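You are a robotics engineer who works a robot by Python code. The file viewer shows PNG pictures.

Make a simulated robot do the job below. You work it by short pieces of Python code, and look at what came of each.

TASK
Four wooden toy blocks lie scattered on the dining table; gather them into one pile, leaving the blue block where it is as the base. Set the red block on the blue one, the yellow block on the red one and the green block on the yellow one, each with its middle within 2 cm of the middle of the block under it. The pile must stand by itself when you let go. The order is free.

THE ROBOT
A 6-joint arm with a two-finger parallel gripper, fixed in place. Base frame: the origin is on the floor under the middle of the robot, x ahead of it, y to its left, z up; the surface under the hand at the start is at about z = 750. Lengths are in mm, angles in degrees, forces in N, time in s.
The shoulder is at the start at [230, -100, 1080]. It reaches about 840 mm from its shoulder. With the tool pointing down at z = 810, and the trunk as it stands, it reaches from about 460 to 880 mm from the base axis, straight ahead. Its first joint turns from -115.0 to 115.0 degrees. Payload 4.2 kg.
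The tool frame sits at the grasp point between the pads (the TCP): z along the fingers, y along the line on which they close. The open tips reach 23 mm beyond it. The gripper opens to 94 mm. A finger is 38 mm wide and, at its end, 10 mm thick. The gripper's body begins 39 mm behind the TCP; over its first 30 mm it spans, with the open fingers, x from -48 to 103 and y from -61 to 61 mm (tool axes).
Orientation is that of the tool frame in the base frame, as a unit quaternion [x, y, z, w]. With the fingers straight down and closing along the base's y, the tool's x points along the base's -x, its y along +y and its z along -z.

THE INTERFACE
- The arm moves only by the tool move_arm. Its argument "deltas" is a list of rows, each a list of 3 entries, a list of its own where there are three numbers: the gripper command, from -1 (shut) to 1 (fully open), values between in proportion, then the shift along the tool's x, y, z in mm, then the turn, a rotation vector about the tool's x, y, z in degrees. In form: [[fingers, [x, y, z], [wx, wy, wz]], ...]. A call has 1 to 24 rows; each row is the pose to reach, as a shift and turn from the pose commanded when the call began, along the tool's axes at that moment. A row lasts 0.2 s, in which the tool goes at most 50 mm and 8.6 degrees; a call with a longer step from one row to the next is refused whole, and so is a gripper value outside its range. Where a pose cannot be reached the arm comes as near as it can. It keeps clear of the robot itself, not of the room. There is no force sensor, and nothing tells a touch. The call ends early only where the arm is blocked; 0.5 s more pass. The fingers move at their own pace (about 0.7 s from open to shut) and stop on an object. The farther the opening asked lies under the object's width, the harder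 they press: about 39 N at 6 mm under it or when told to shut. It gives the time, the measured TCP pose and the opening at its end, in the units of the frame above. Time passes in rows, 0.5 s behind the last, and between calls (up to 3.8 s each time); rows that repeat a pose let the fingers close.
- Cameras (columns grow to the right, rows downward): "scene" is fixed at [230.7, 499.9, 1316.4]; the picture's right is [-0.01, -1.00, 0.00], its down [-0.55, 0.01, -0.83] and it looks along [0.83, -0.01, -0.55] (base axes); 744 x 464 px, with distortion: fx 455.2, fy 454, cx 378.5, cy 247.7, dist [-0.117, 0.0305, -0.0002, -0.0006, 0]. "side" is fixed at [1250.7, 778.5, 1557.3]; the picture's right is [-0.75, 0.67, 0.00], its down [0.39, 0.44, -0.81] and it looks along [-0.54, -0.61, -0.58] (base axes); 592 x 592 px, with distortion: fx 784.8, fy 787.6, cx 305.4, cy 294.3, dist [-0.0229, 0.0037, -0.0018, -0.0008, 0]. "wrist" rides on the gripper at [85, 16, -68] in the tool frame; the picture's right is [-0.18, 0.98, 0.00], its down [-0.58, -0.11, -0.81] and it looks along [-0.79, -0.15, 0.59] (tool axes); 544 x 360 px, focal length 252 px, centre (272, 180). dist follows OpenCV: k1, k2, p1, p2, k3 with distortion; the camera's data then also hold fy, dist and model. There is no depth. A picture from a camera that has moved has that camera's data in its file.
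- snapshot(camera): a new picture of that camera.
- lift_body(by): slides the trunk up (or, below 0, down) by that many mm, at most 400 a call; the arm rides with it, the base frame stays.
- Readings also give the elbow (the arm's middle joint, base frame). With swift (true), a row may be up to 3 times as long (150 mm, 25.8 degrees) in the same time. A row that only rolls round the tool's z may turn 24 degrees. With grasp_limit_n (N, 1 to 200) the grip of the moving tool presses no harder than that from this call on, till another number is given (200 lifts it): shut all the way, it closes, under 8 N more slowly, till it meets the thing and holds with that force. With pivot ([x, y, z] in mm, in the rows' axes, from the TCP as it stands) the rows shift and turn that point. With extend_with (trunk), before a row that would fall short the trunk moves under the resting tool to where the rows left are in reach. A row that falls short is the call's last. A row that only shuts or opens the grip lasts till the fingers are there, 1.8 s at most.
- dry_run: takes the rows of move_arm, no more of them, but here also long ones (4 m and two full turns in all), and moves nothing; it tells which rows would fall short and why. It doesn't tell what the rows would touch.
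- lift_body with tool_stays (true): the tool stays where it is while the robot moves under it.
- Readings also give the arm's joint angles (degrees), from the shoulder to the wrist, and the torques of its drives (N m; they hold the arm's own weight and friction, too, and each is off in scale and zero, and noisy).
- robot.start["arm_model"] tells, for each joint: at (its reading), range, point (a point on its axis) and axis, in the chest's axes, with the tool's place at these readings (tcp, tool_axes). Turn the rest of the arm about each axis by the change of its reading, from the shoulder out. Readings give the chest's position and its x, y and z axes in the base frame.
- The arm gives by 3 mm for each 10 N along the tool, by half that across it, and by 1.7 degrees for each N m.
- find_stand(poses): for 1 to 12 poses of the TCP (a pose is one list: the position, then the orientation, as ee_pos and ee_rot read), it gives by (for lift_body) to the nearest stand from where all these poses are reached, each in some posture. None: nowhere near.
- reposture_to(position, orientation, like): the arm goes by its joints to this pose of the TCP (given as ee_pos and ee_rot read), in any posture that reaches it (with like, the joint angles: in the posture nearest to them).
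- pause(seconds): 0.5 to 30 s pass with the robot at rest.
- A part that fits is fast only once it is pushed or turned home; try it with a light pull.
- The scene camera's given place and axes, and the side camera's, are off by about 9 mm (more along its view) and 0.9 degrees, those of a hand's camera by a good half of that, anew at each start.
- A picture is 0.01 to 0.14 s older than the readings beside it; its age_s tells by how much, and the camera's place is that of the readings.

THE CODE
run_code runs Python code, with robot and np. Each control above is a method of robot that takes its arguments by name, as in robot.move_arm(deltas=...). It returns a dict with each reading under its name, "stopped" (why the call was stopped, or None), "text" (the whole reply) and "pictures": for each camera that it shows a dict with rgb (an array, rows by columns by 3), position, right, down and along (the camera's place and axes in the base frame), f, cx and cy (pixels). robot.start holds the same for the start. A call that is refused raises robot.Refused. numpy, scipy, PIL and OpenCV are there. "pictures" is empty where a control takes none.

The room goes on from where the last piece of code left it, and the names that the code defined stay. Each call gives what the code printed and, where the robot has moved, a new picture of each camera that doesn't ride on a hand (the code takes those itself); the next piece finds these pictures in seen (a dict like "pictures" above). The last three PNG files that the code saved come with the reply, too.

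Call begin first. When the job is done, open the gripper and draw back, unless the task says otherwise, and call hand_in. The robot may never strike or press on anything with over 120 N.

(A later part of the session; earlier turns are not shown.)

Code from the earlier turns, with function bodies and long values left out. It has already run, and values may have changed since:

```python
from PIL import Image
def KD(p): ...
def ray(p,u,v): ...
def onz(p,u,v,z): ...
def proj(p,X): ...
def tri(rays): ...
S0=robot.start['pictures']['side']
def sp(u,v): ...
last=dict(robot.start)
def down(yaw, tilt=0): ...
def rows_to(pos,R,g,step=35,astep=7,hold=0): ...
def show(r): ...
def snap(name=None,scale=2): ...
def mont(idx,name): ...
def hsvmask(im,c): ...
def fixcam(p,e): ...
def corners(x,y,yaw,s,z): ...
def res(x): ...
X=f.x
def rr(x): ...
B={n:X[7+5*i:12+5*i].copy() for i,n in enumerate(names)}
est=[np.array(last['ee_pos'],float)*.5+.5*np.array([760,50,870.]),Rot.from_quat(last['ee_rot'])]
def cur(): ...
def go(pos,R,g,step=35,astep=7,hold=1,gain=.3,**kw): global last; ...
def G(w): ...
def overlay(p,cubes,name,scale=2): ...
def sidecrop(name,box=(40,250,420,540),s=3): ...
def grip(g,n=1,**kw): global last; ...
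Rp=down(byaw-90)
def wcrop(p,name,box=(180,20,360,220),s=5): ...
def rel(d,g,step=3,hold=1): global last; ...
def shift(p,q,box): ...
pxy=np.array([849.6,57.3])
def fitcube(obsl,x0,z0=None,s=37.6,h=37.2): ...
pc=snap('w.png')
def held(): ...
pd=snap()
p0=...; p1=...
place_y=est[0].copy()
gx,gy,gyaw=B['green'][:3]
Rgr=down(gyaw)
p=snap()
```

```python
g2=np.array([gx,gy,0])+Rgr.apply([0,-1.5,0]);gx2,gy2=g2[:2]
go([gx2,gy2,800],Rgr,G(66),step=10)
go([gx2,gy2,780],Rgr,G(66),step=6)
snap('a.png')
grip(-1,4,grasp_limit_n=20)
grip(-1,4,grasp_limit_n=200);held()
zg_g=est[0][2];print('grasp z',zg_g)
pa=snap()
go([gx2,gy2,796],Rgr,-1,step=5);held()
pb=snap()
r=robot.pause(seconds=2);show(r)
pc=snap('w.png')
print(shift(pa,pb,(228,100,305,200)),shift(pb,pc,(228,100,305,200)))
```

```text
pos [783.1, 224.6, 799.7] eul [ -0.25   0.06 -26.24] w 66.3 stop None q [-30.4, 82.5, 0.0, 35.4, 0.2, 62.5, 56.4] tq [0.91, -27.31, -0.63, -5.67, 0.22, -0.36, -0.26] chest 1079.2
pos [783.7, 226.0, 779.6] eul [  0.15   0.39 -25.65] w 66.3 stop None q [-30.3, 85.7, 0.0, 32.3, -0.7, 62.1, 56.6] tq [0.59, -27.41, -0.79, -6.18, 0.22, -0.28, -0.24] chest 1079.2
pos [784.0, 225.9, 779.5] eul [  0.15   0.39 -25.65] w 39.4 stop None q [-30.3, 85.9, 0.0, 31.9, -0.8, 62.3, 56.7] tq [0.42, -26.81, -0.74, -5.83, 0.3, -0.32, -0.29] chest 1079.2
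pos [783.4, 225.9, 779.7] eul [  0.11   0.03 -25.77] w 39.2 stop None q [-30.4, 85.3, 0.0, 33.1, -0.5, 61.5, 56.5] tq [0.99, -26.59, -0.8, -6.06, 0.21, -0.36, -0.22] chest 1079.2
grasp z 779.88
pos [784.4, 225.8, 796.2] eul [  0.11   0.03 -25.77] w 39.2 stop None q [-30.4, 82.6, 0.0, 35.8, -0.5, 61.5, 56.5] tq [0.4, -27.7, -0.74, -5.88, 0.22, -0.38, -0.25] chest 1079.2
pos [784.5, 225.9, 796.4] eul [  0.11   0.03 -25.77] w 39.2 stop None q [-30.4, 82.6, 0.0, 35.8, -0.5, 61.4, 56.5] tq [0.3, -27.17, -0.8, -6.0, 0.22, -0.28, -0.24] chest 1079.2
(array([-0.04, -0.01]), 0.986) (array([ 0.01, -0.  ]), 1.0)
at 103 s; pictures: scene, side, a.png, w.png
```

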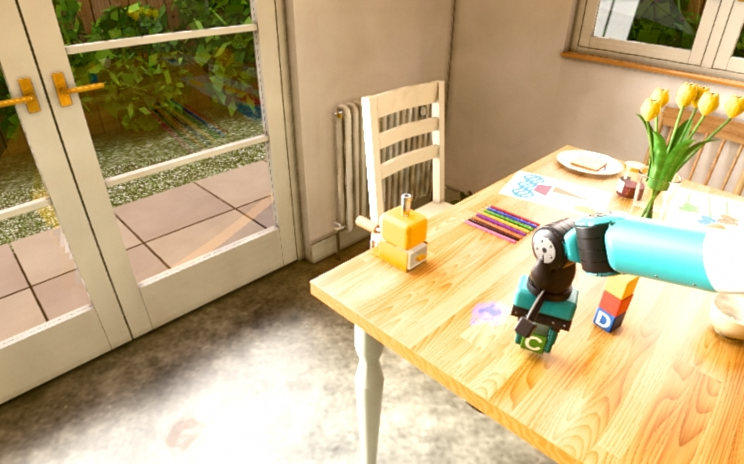

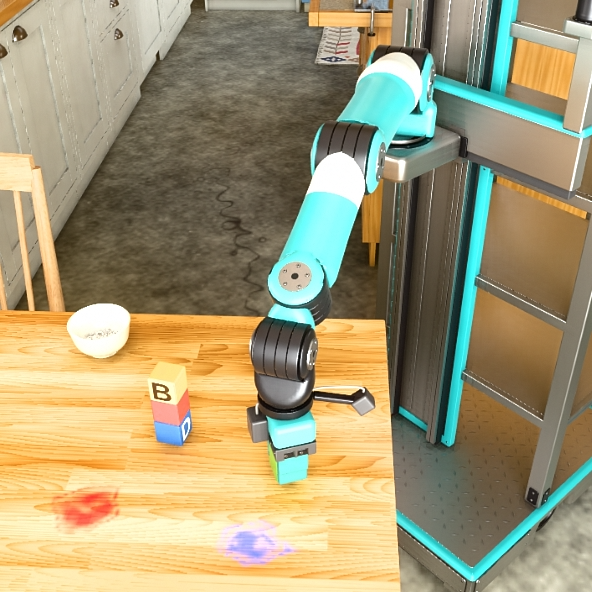

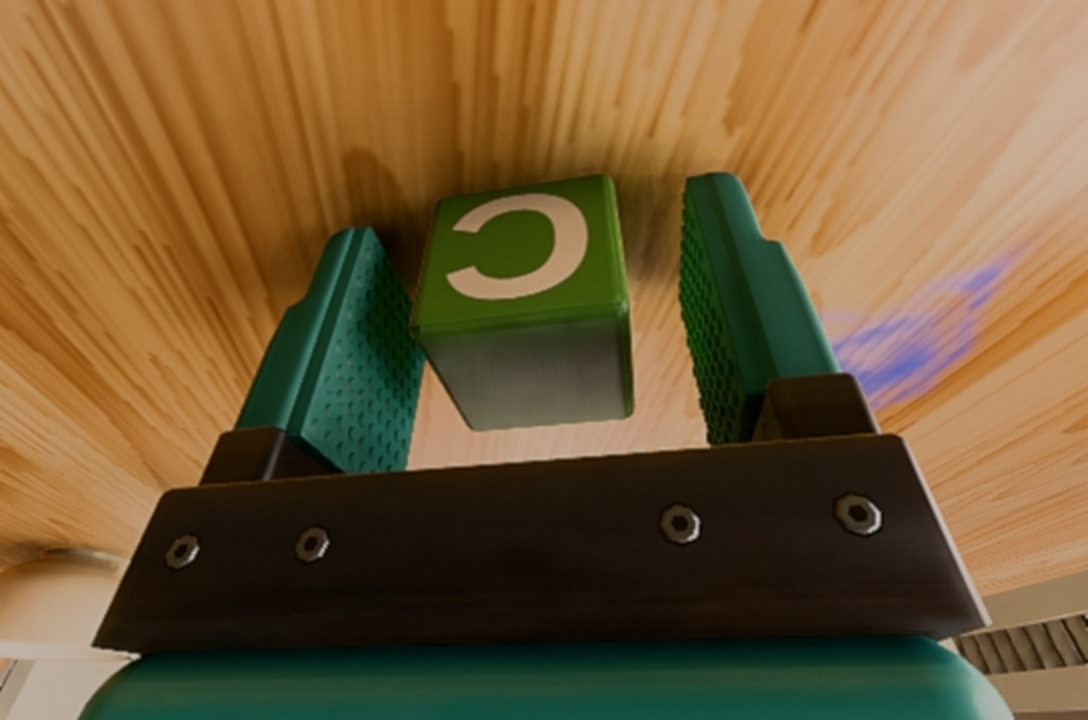

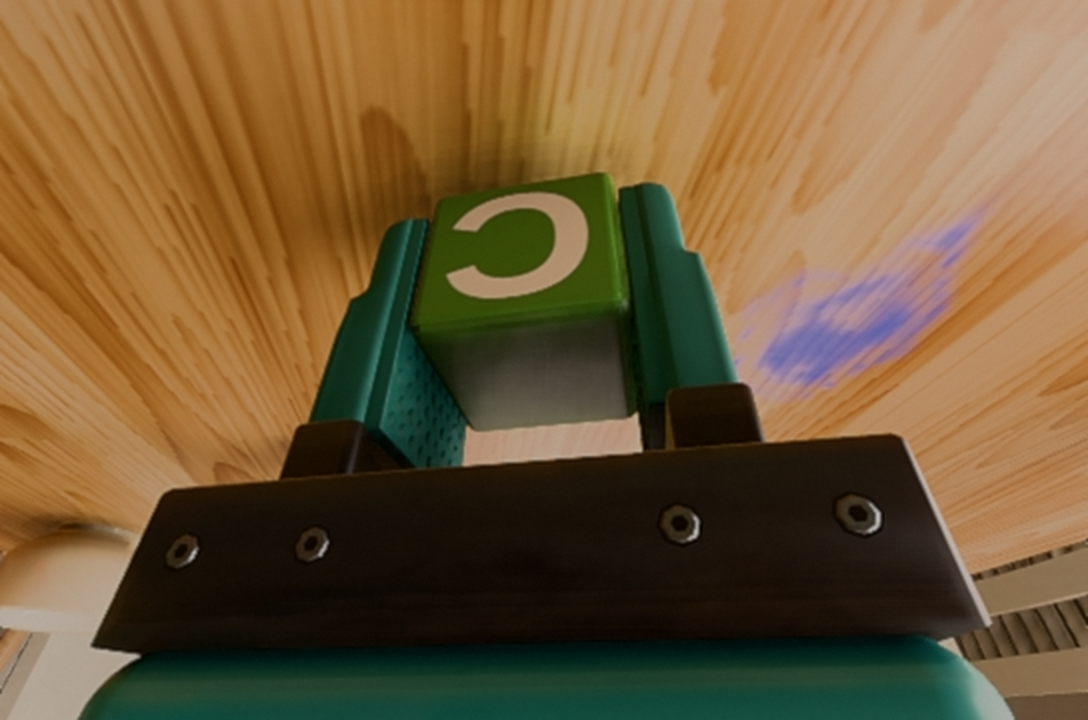

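```python
go([765,200,860],down(-40),-1,step=12);held()
go([775,185,922],Rp,-1,step=12);held()
pd=snap();print(shift(pc,pd,(228,100,305,200)))
pxy=np.array([850.0,57.2])
go([*pxy,922],Rp,-1,step=14);held()
go([*pxy,904],Rp,-1,step=5);held()
p=snap();wcrop(p,'w.png',(180,0,360,220),4)
sidecrop('s.png',(100,300,240,460),6)
```

```text
pos [763.4, 201.0, 858.8] eul [  0.11   0.04 -39.77] w 39.2 stop None q [-29.4, 67.1, 0.0, 57.5, -0.1, 55.3, 69.2] tq [0.57, -25.83, -0.49, -6.11, 0.29, -0.22, -0.28] chest 1079.2
pos [774.2, 185.2, 922.4] eul [  0.26   0.01 -58.67] w 39.2 stop None q [-27.7, 61.2, 0.0, 57.5, -0.1, 61.1, 86.5] tq [0.51, -25.56, -0.64, -6.16, 0.27, -0.25, -0.26] chest 1079.2
(array([3.04, 0.63]), 0.68)
pos [850.1, 58.1, 924.5] eul [  0.2    0.11 -58.57] w 39.2 stop None q [-14.2, 67.6, 0.0, 43.7, -0.4, 68.5, 73.1] tq [0.38, -26.39, -0.76, -6.31, 0.28, -0.29, -0.31] chest 1079.2
pos [851.2, 57.6, 904.7] eul [  0.26   0.01 -58.57] w 39.2 stop None q [-14.2, 69.1, 0.0, 44.2, -0.2, 66.5, 73.1] tq [0.32, -26.94, -0.57, -6.52, 0.32, -0.29, -0.24] chest 1079.2
at 110 s; pictures: scene, side, w.png, s.png
```

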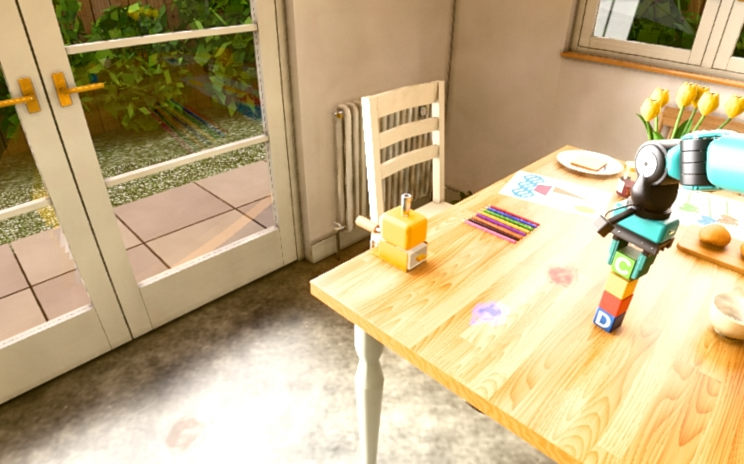

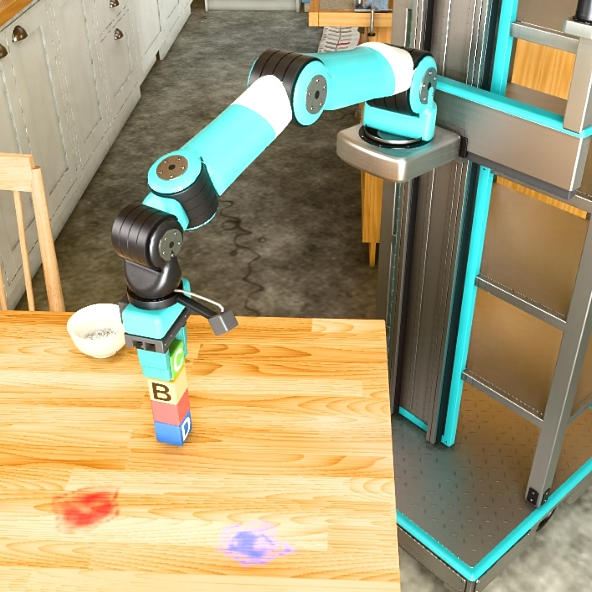

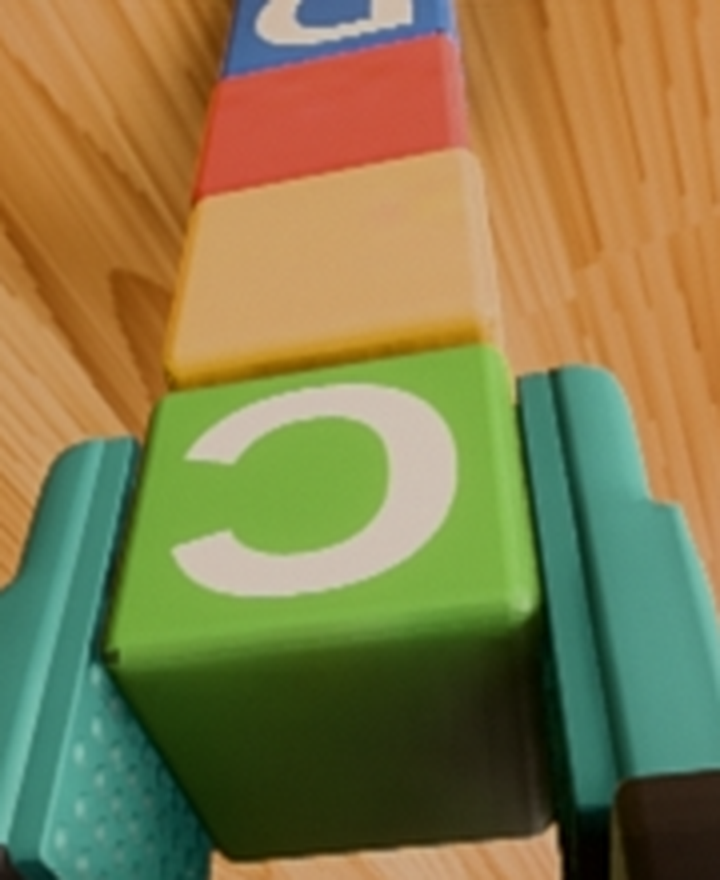

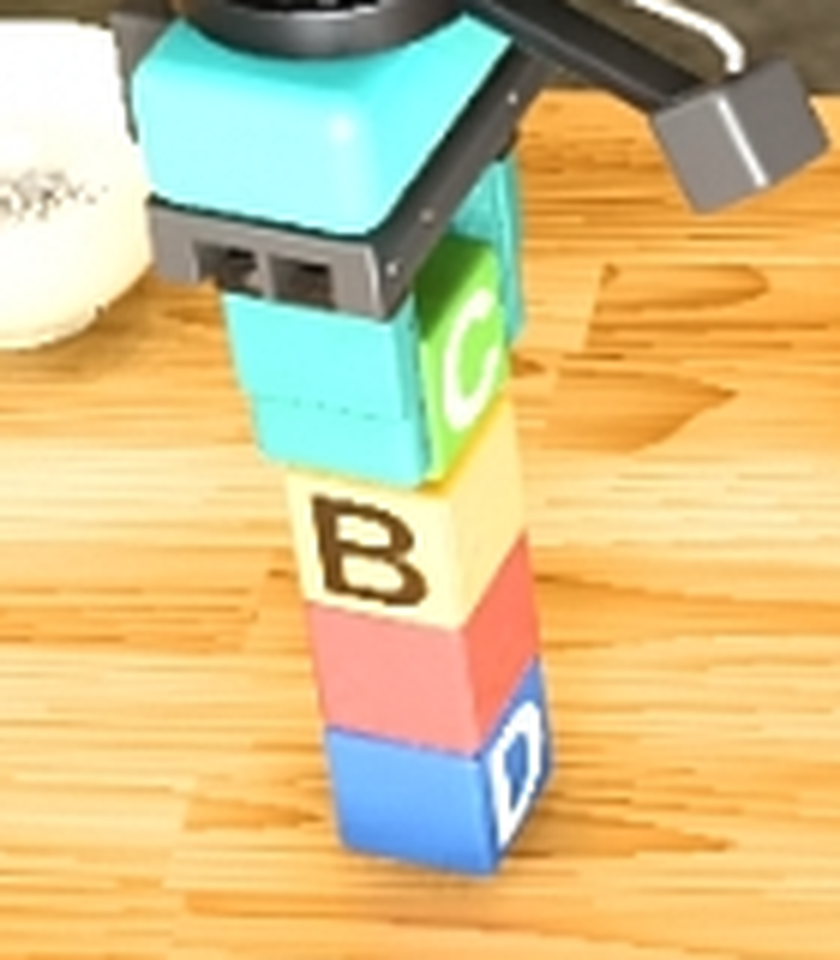

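```python
rel([0.5,0.3,est[0][2]-901.0],-1,step=1.5);p0=snap()
for k in range(4):
    rel([0,0,1.0],-1,hold=1);p1=snap();s=shift(p0,p1,(232,6,298,60));print(est[0][2],'pile shift',s);p0=p1
    if s is not None and s[0][1]<0.25: break
wcrop(p1,'w.png',(180,0,360,220),4)
sidecrop('s.png',(100,300,240,460),6)
```

```text
pos [850.3, 58.2, 900.5] eul [  0.26   0.01 -58.57] w 39.2 stop None q [-14.2, 69.5, 0.0, 44.0, -0.2, 66.3, 73.1] tq [0.73, -26.11, -0.95, -6.51, 0.22, -0.24, -0.27] chest 1079.2
pos [852.0, 58.9, 900.1] eul [  0.2    0.11 -58.57] w 39.2 stop None q [-14.2, 69.7, 0.0, 43.9, -0.3, 66.3, 73.1] tq [0.9, -26.47, -0.68, -6.43, 0.25, -0.28, -0.27] chest 1079.2
900.000437176848 pile shift (array([0.  , 1.08]), 0.996)
pos [852.0, 58.9, 899.9] eul [  0.2    0.11 -58.57] w 39.2 stop None q [-14.2, 69.8, 0.0, 43.8, -0.4, 66.3, 73.1] tq [0.95, -24.99, -0.7, -6.13, 0.21, -0.31, -0.2] chest 1079.3
899.0004380772909 pile shift (array([0.11, 0.25]), 0.993)
pos [852.0, 58.9, 899.7] eul [  0.2    0.11 -58.57] w 39.2 stop None q [-14.2, 69.8, 0.0, 43.8, -0.5, 66.3, 73.2] tq [1.03, -23.32, -0.71, -5.11, 0.27, -0.46, -0.2] chest 1079.3
898.0004389777339 pile shift (array([-0.01,  0.05]), 0.998)
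at 112 s; pictures: scene, side, w.png, s.png
```

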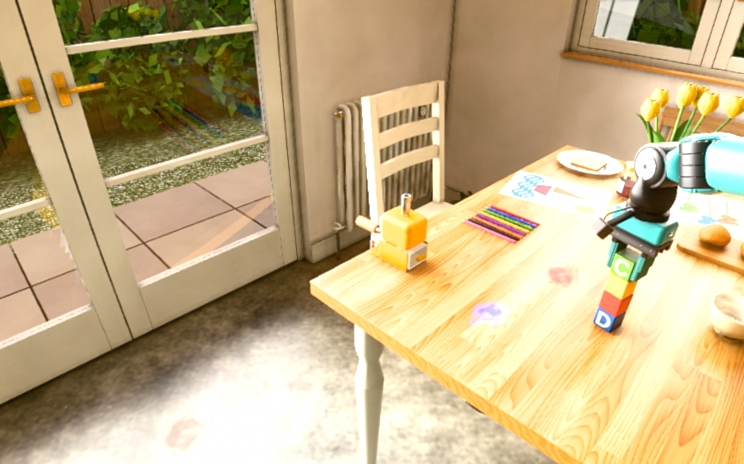

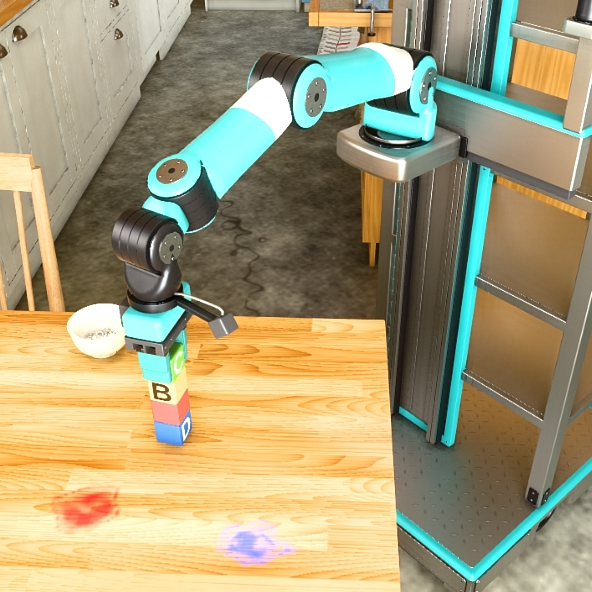

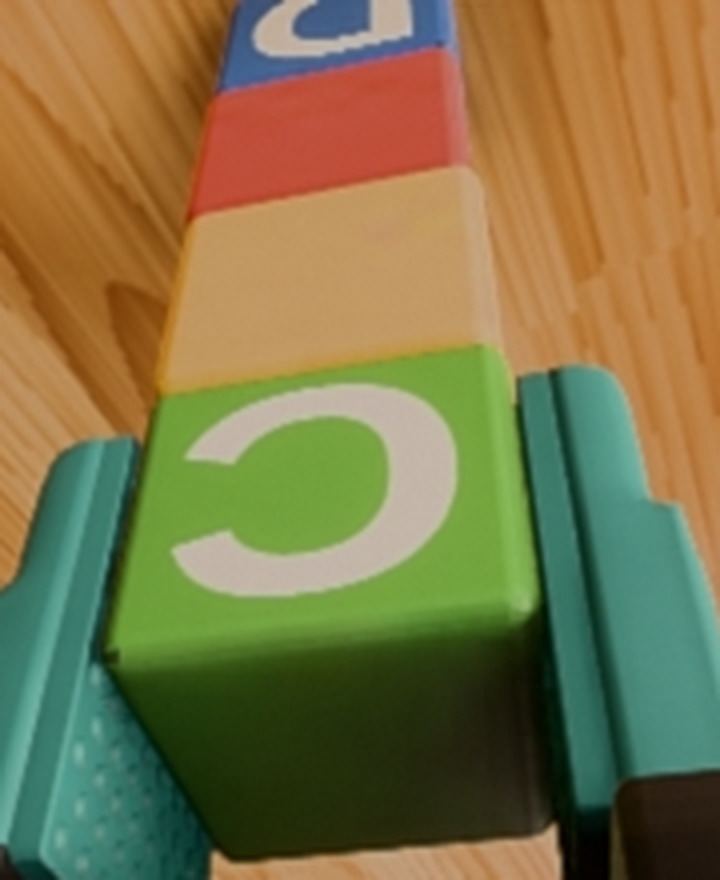

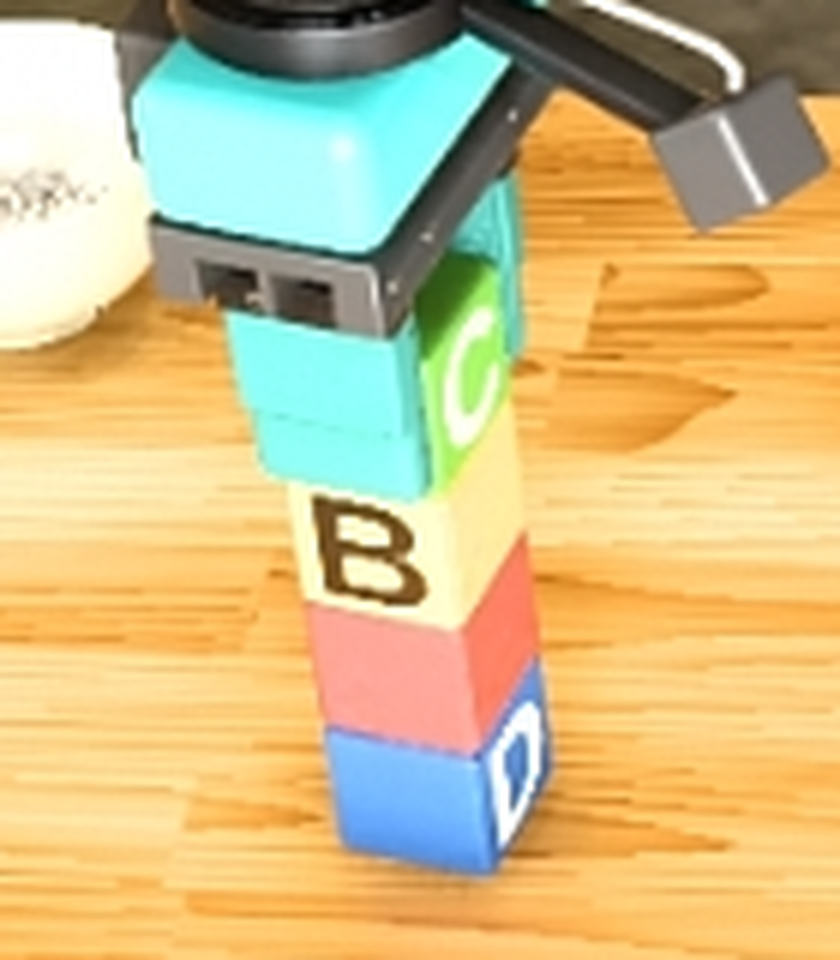

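```python
rel([0,0,-1.2],-1)
pg=est[0].copy()
grip(G(44),2);grip(G(66),2);grip(1,2)
go([*pg[:2],985],Rp,1,step=12)
go([690,110,1000],down(-20),1,step=25)
r=robot.pause(seconds=5)
snap('w.png')
sidecrop('s.png',(100,300,240,460),6)
c=robot.snapshot(camera='scene')['pictures']['scene']
Image.fromarray(c['rgb']).crop((560,230,680,350)).resize((840,840),Image.LANCZOS).save('c.png')
s1=robot.snapshot(camera='side')['pictures']['side']
print('blue moved px',shift(S0,s1,(155,428,192,448)),'bowl moved px',shift(S0,s1,(62,300,135,362)))
```

```text
pos [852.2, 59.2, 899.8] eul [ -0.04  -0.16 -58.15] w 39.2 stop None q [-14.4, 69.9, 0.0, 43.5, 0.3, 66.6, 72.3] tq [0.64, -24.56, -0.62, -5.32, 0.37, -0.25, -0.28] chest 1079.2
pos [851.9, 57.5, 898.3] eul [ -0.04  -0.16 -58.15] w 44.2 stop None q [-14.3, 69.9, 0.0, 43.5, 0.3, 66.5, 72.2] tq [0.57, -26.51, -0.67, -6.27, 0.35, -0.3, -0.25] chest 1079.2
pos [851.9, 57.5, 898.2] eul [ -0.04  -0.16 -58.15] w 66.1 stop None q [-14.3, 69.9, 0.0, 43.5, 0.3, 66.5, 72.2] tq [0.56, -26.42, -0.68, -6.22, 0.22, -0.33, -0.25] chest 1079.2
pos [852.0, 57.5, 898.1] eul [ -0.04  -0.16 -58.15] w 93.8 stop None q [-14.3, 70.0, 0.0, 43.4, 0.3, 66.5, 72.2] tq [0.62, -26.64, -0.75, -6.26, 0.23, -0.32, -0.23] chest 1079.2
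pos [851.3, 56.1, 984.9] eul [ -0.04  -0.16 -58.15] w 93.8 stop None q [-14.3, 63.9, 0.0, 39.9, 0.5, 76.1, 71.9] tq [0.73, -25.78, -0.74, -6.67, 0.3, -0.22, -0.25] chest 1079.2
pos [689.1, 111.3, 1001.0] eul [ -0.13   0.09 -19.92] w 93.8 stop None q [-24.7, 36.7, 0.0, 91.1, 0.0, 52.4, 44.7] tq [0.34, -20.48, -0.74, -5.41, 0.36, -0.36, -0.25] chest 1079.2
blue moved px (array([-0.02,  0.03]), 0.996) bowl moved px (array([-0.04, -0.03]), 0.998)
at 125 s; pictures: scene, side, w.png, s.png, c.png
```

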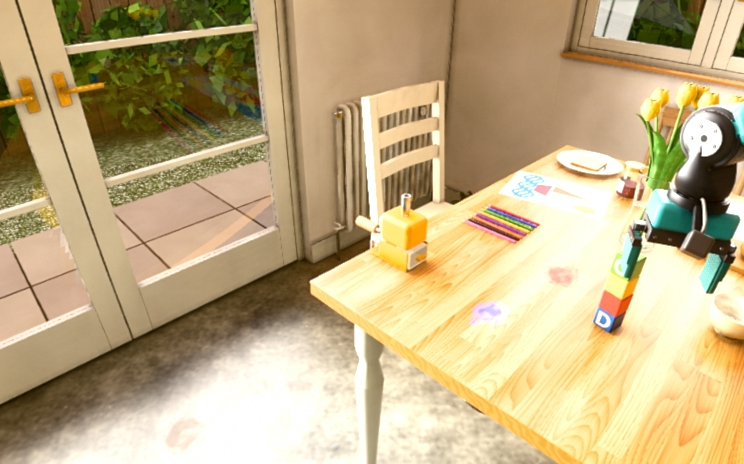

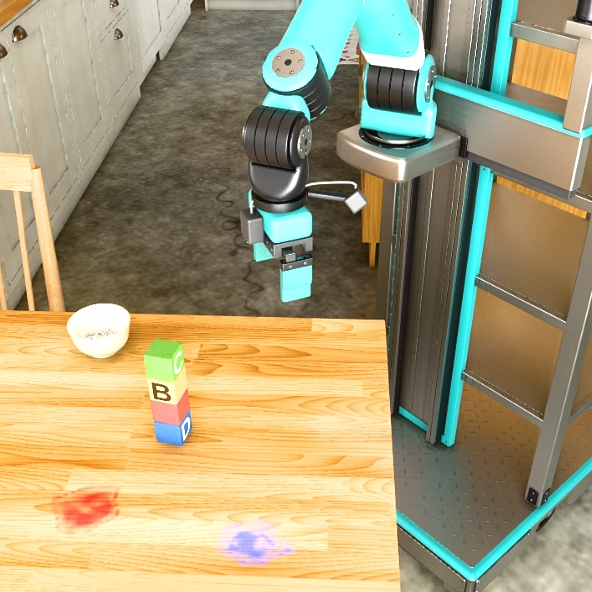

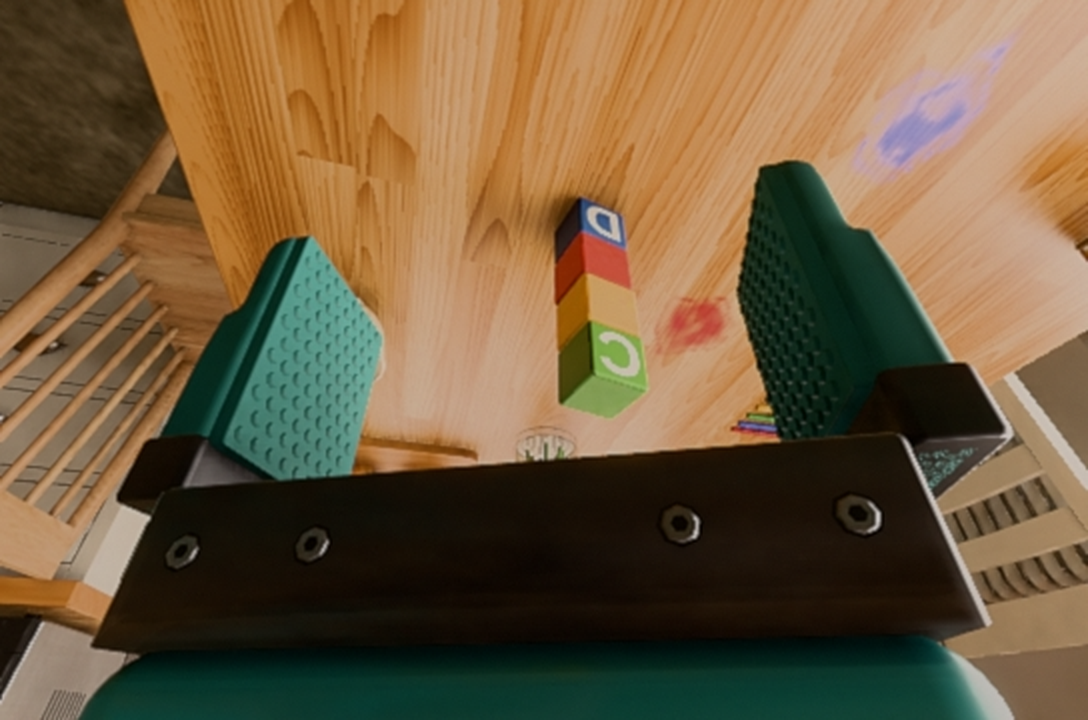

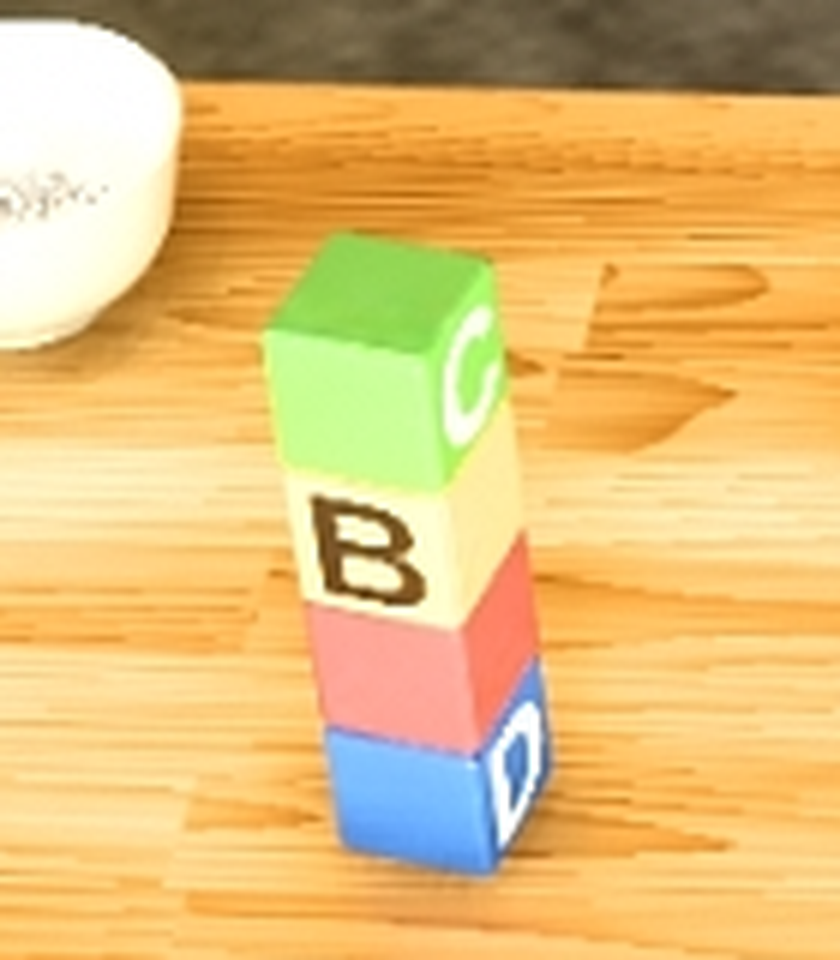

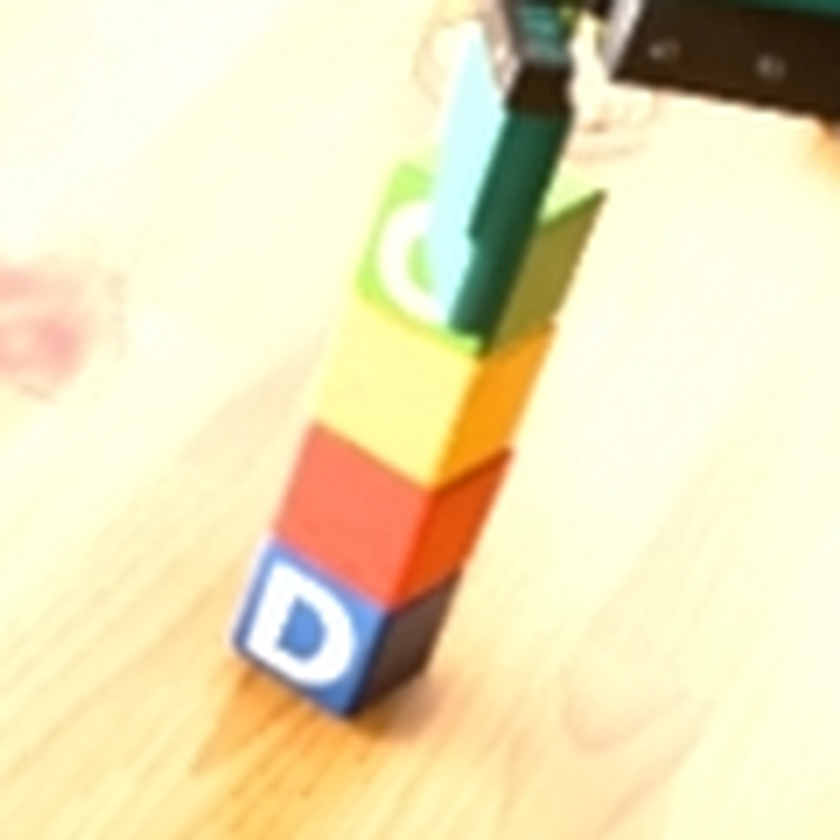

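Request:
hand_in()

```text
Handed in.
```

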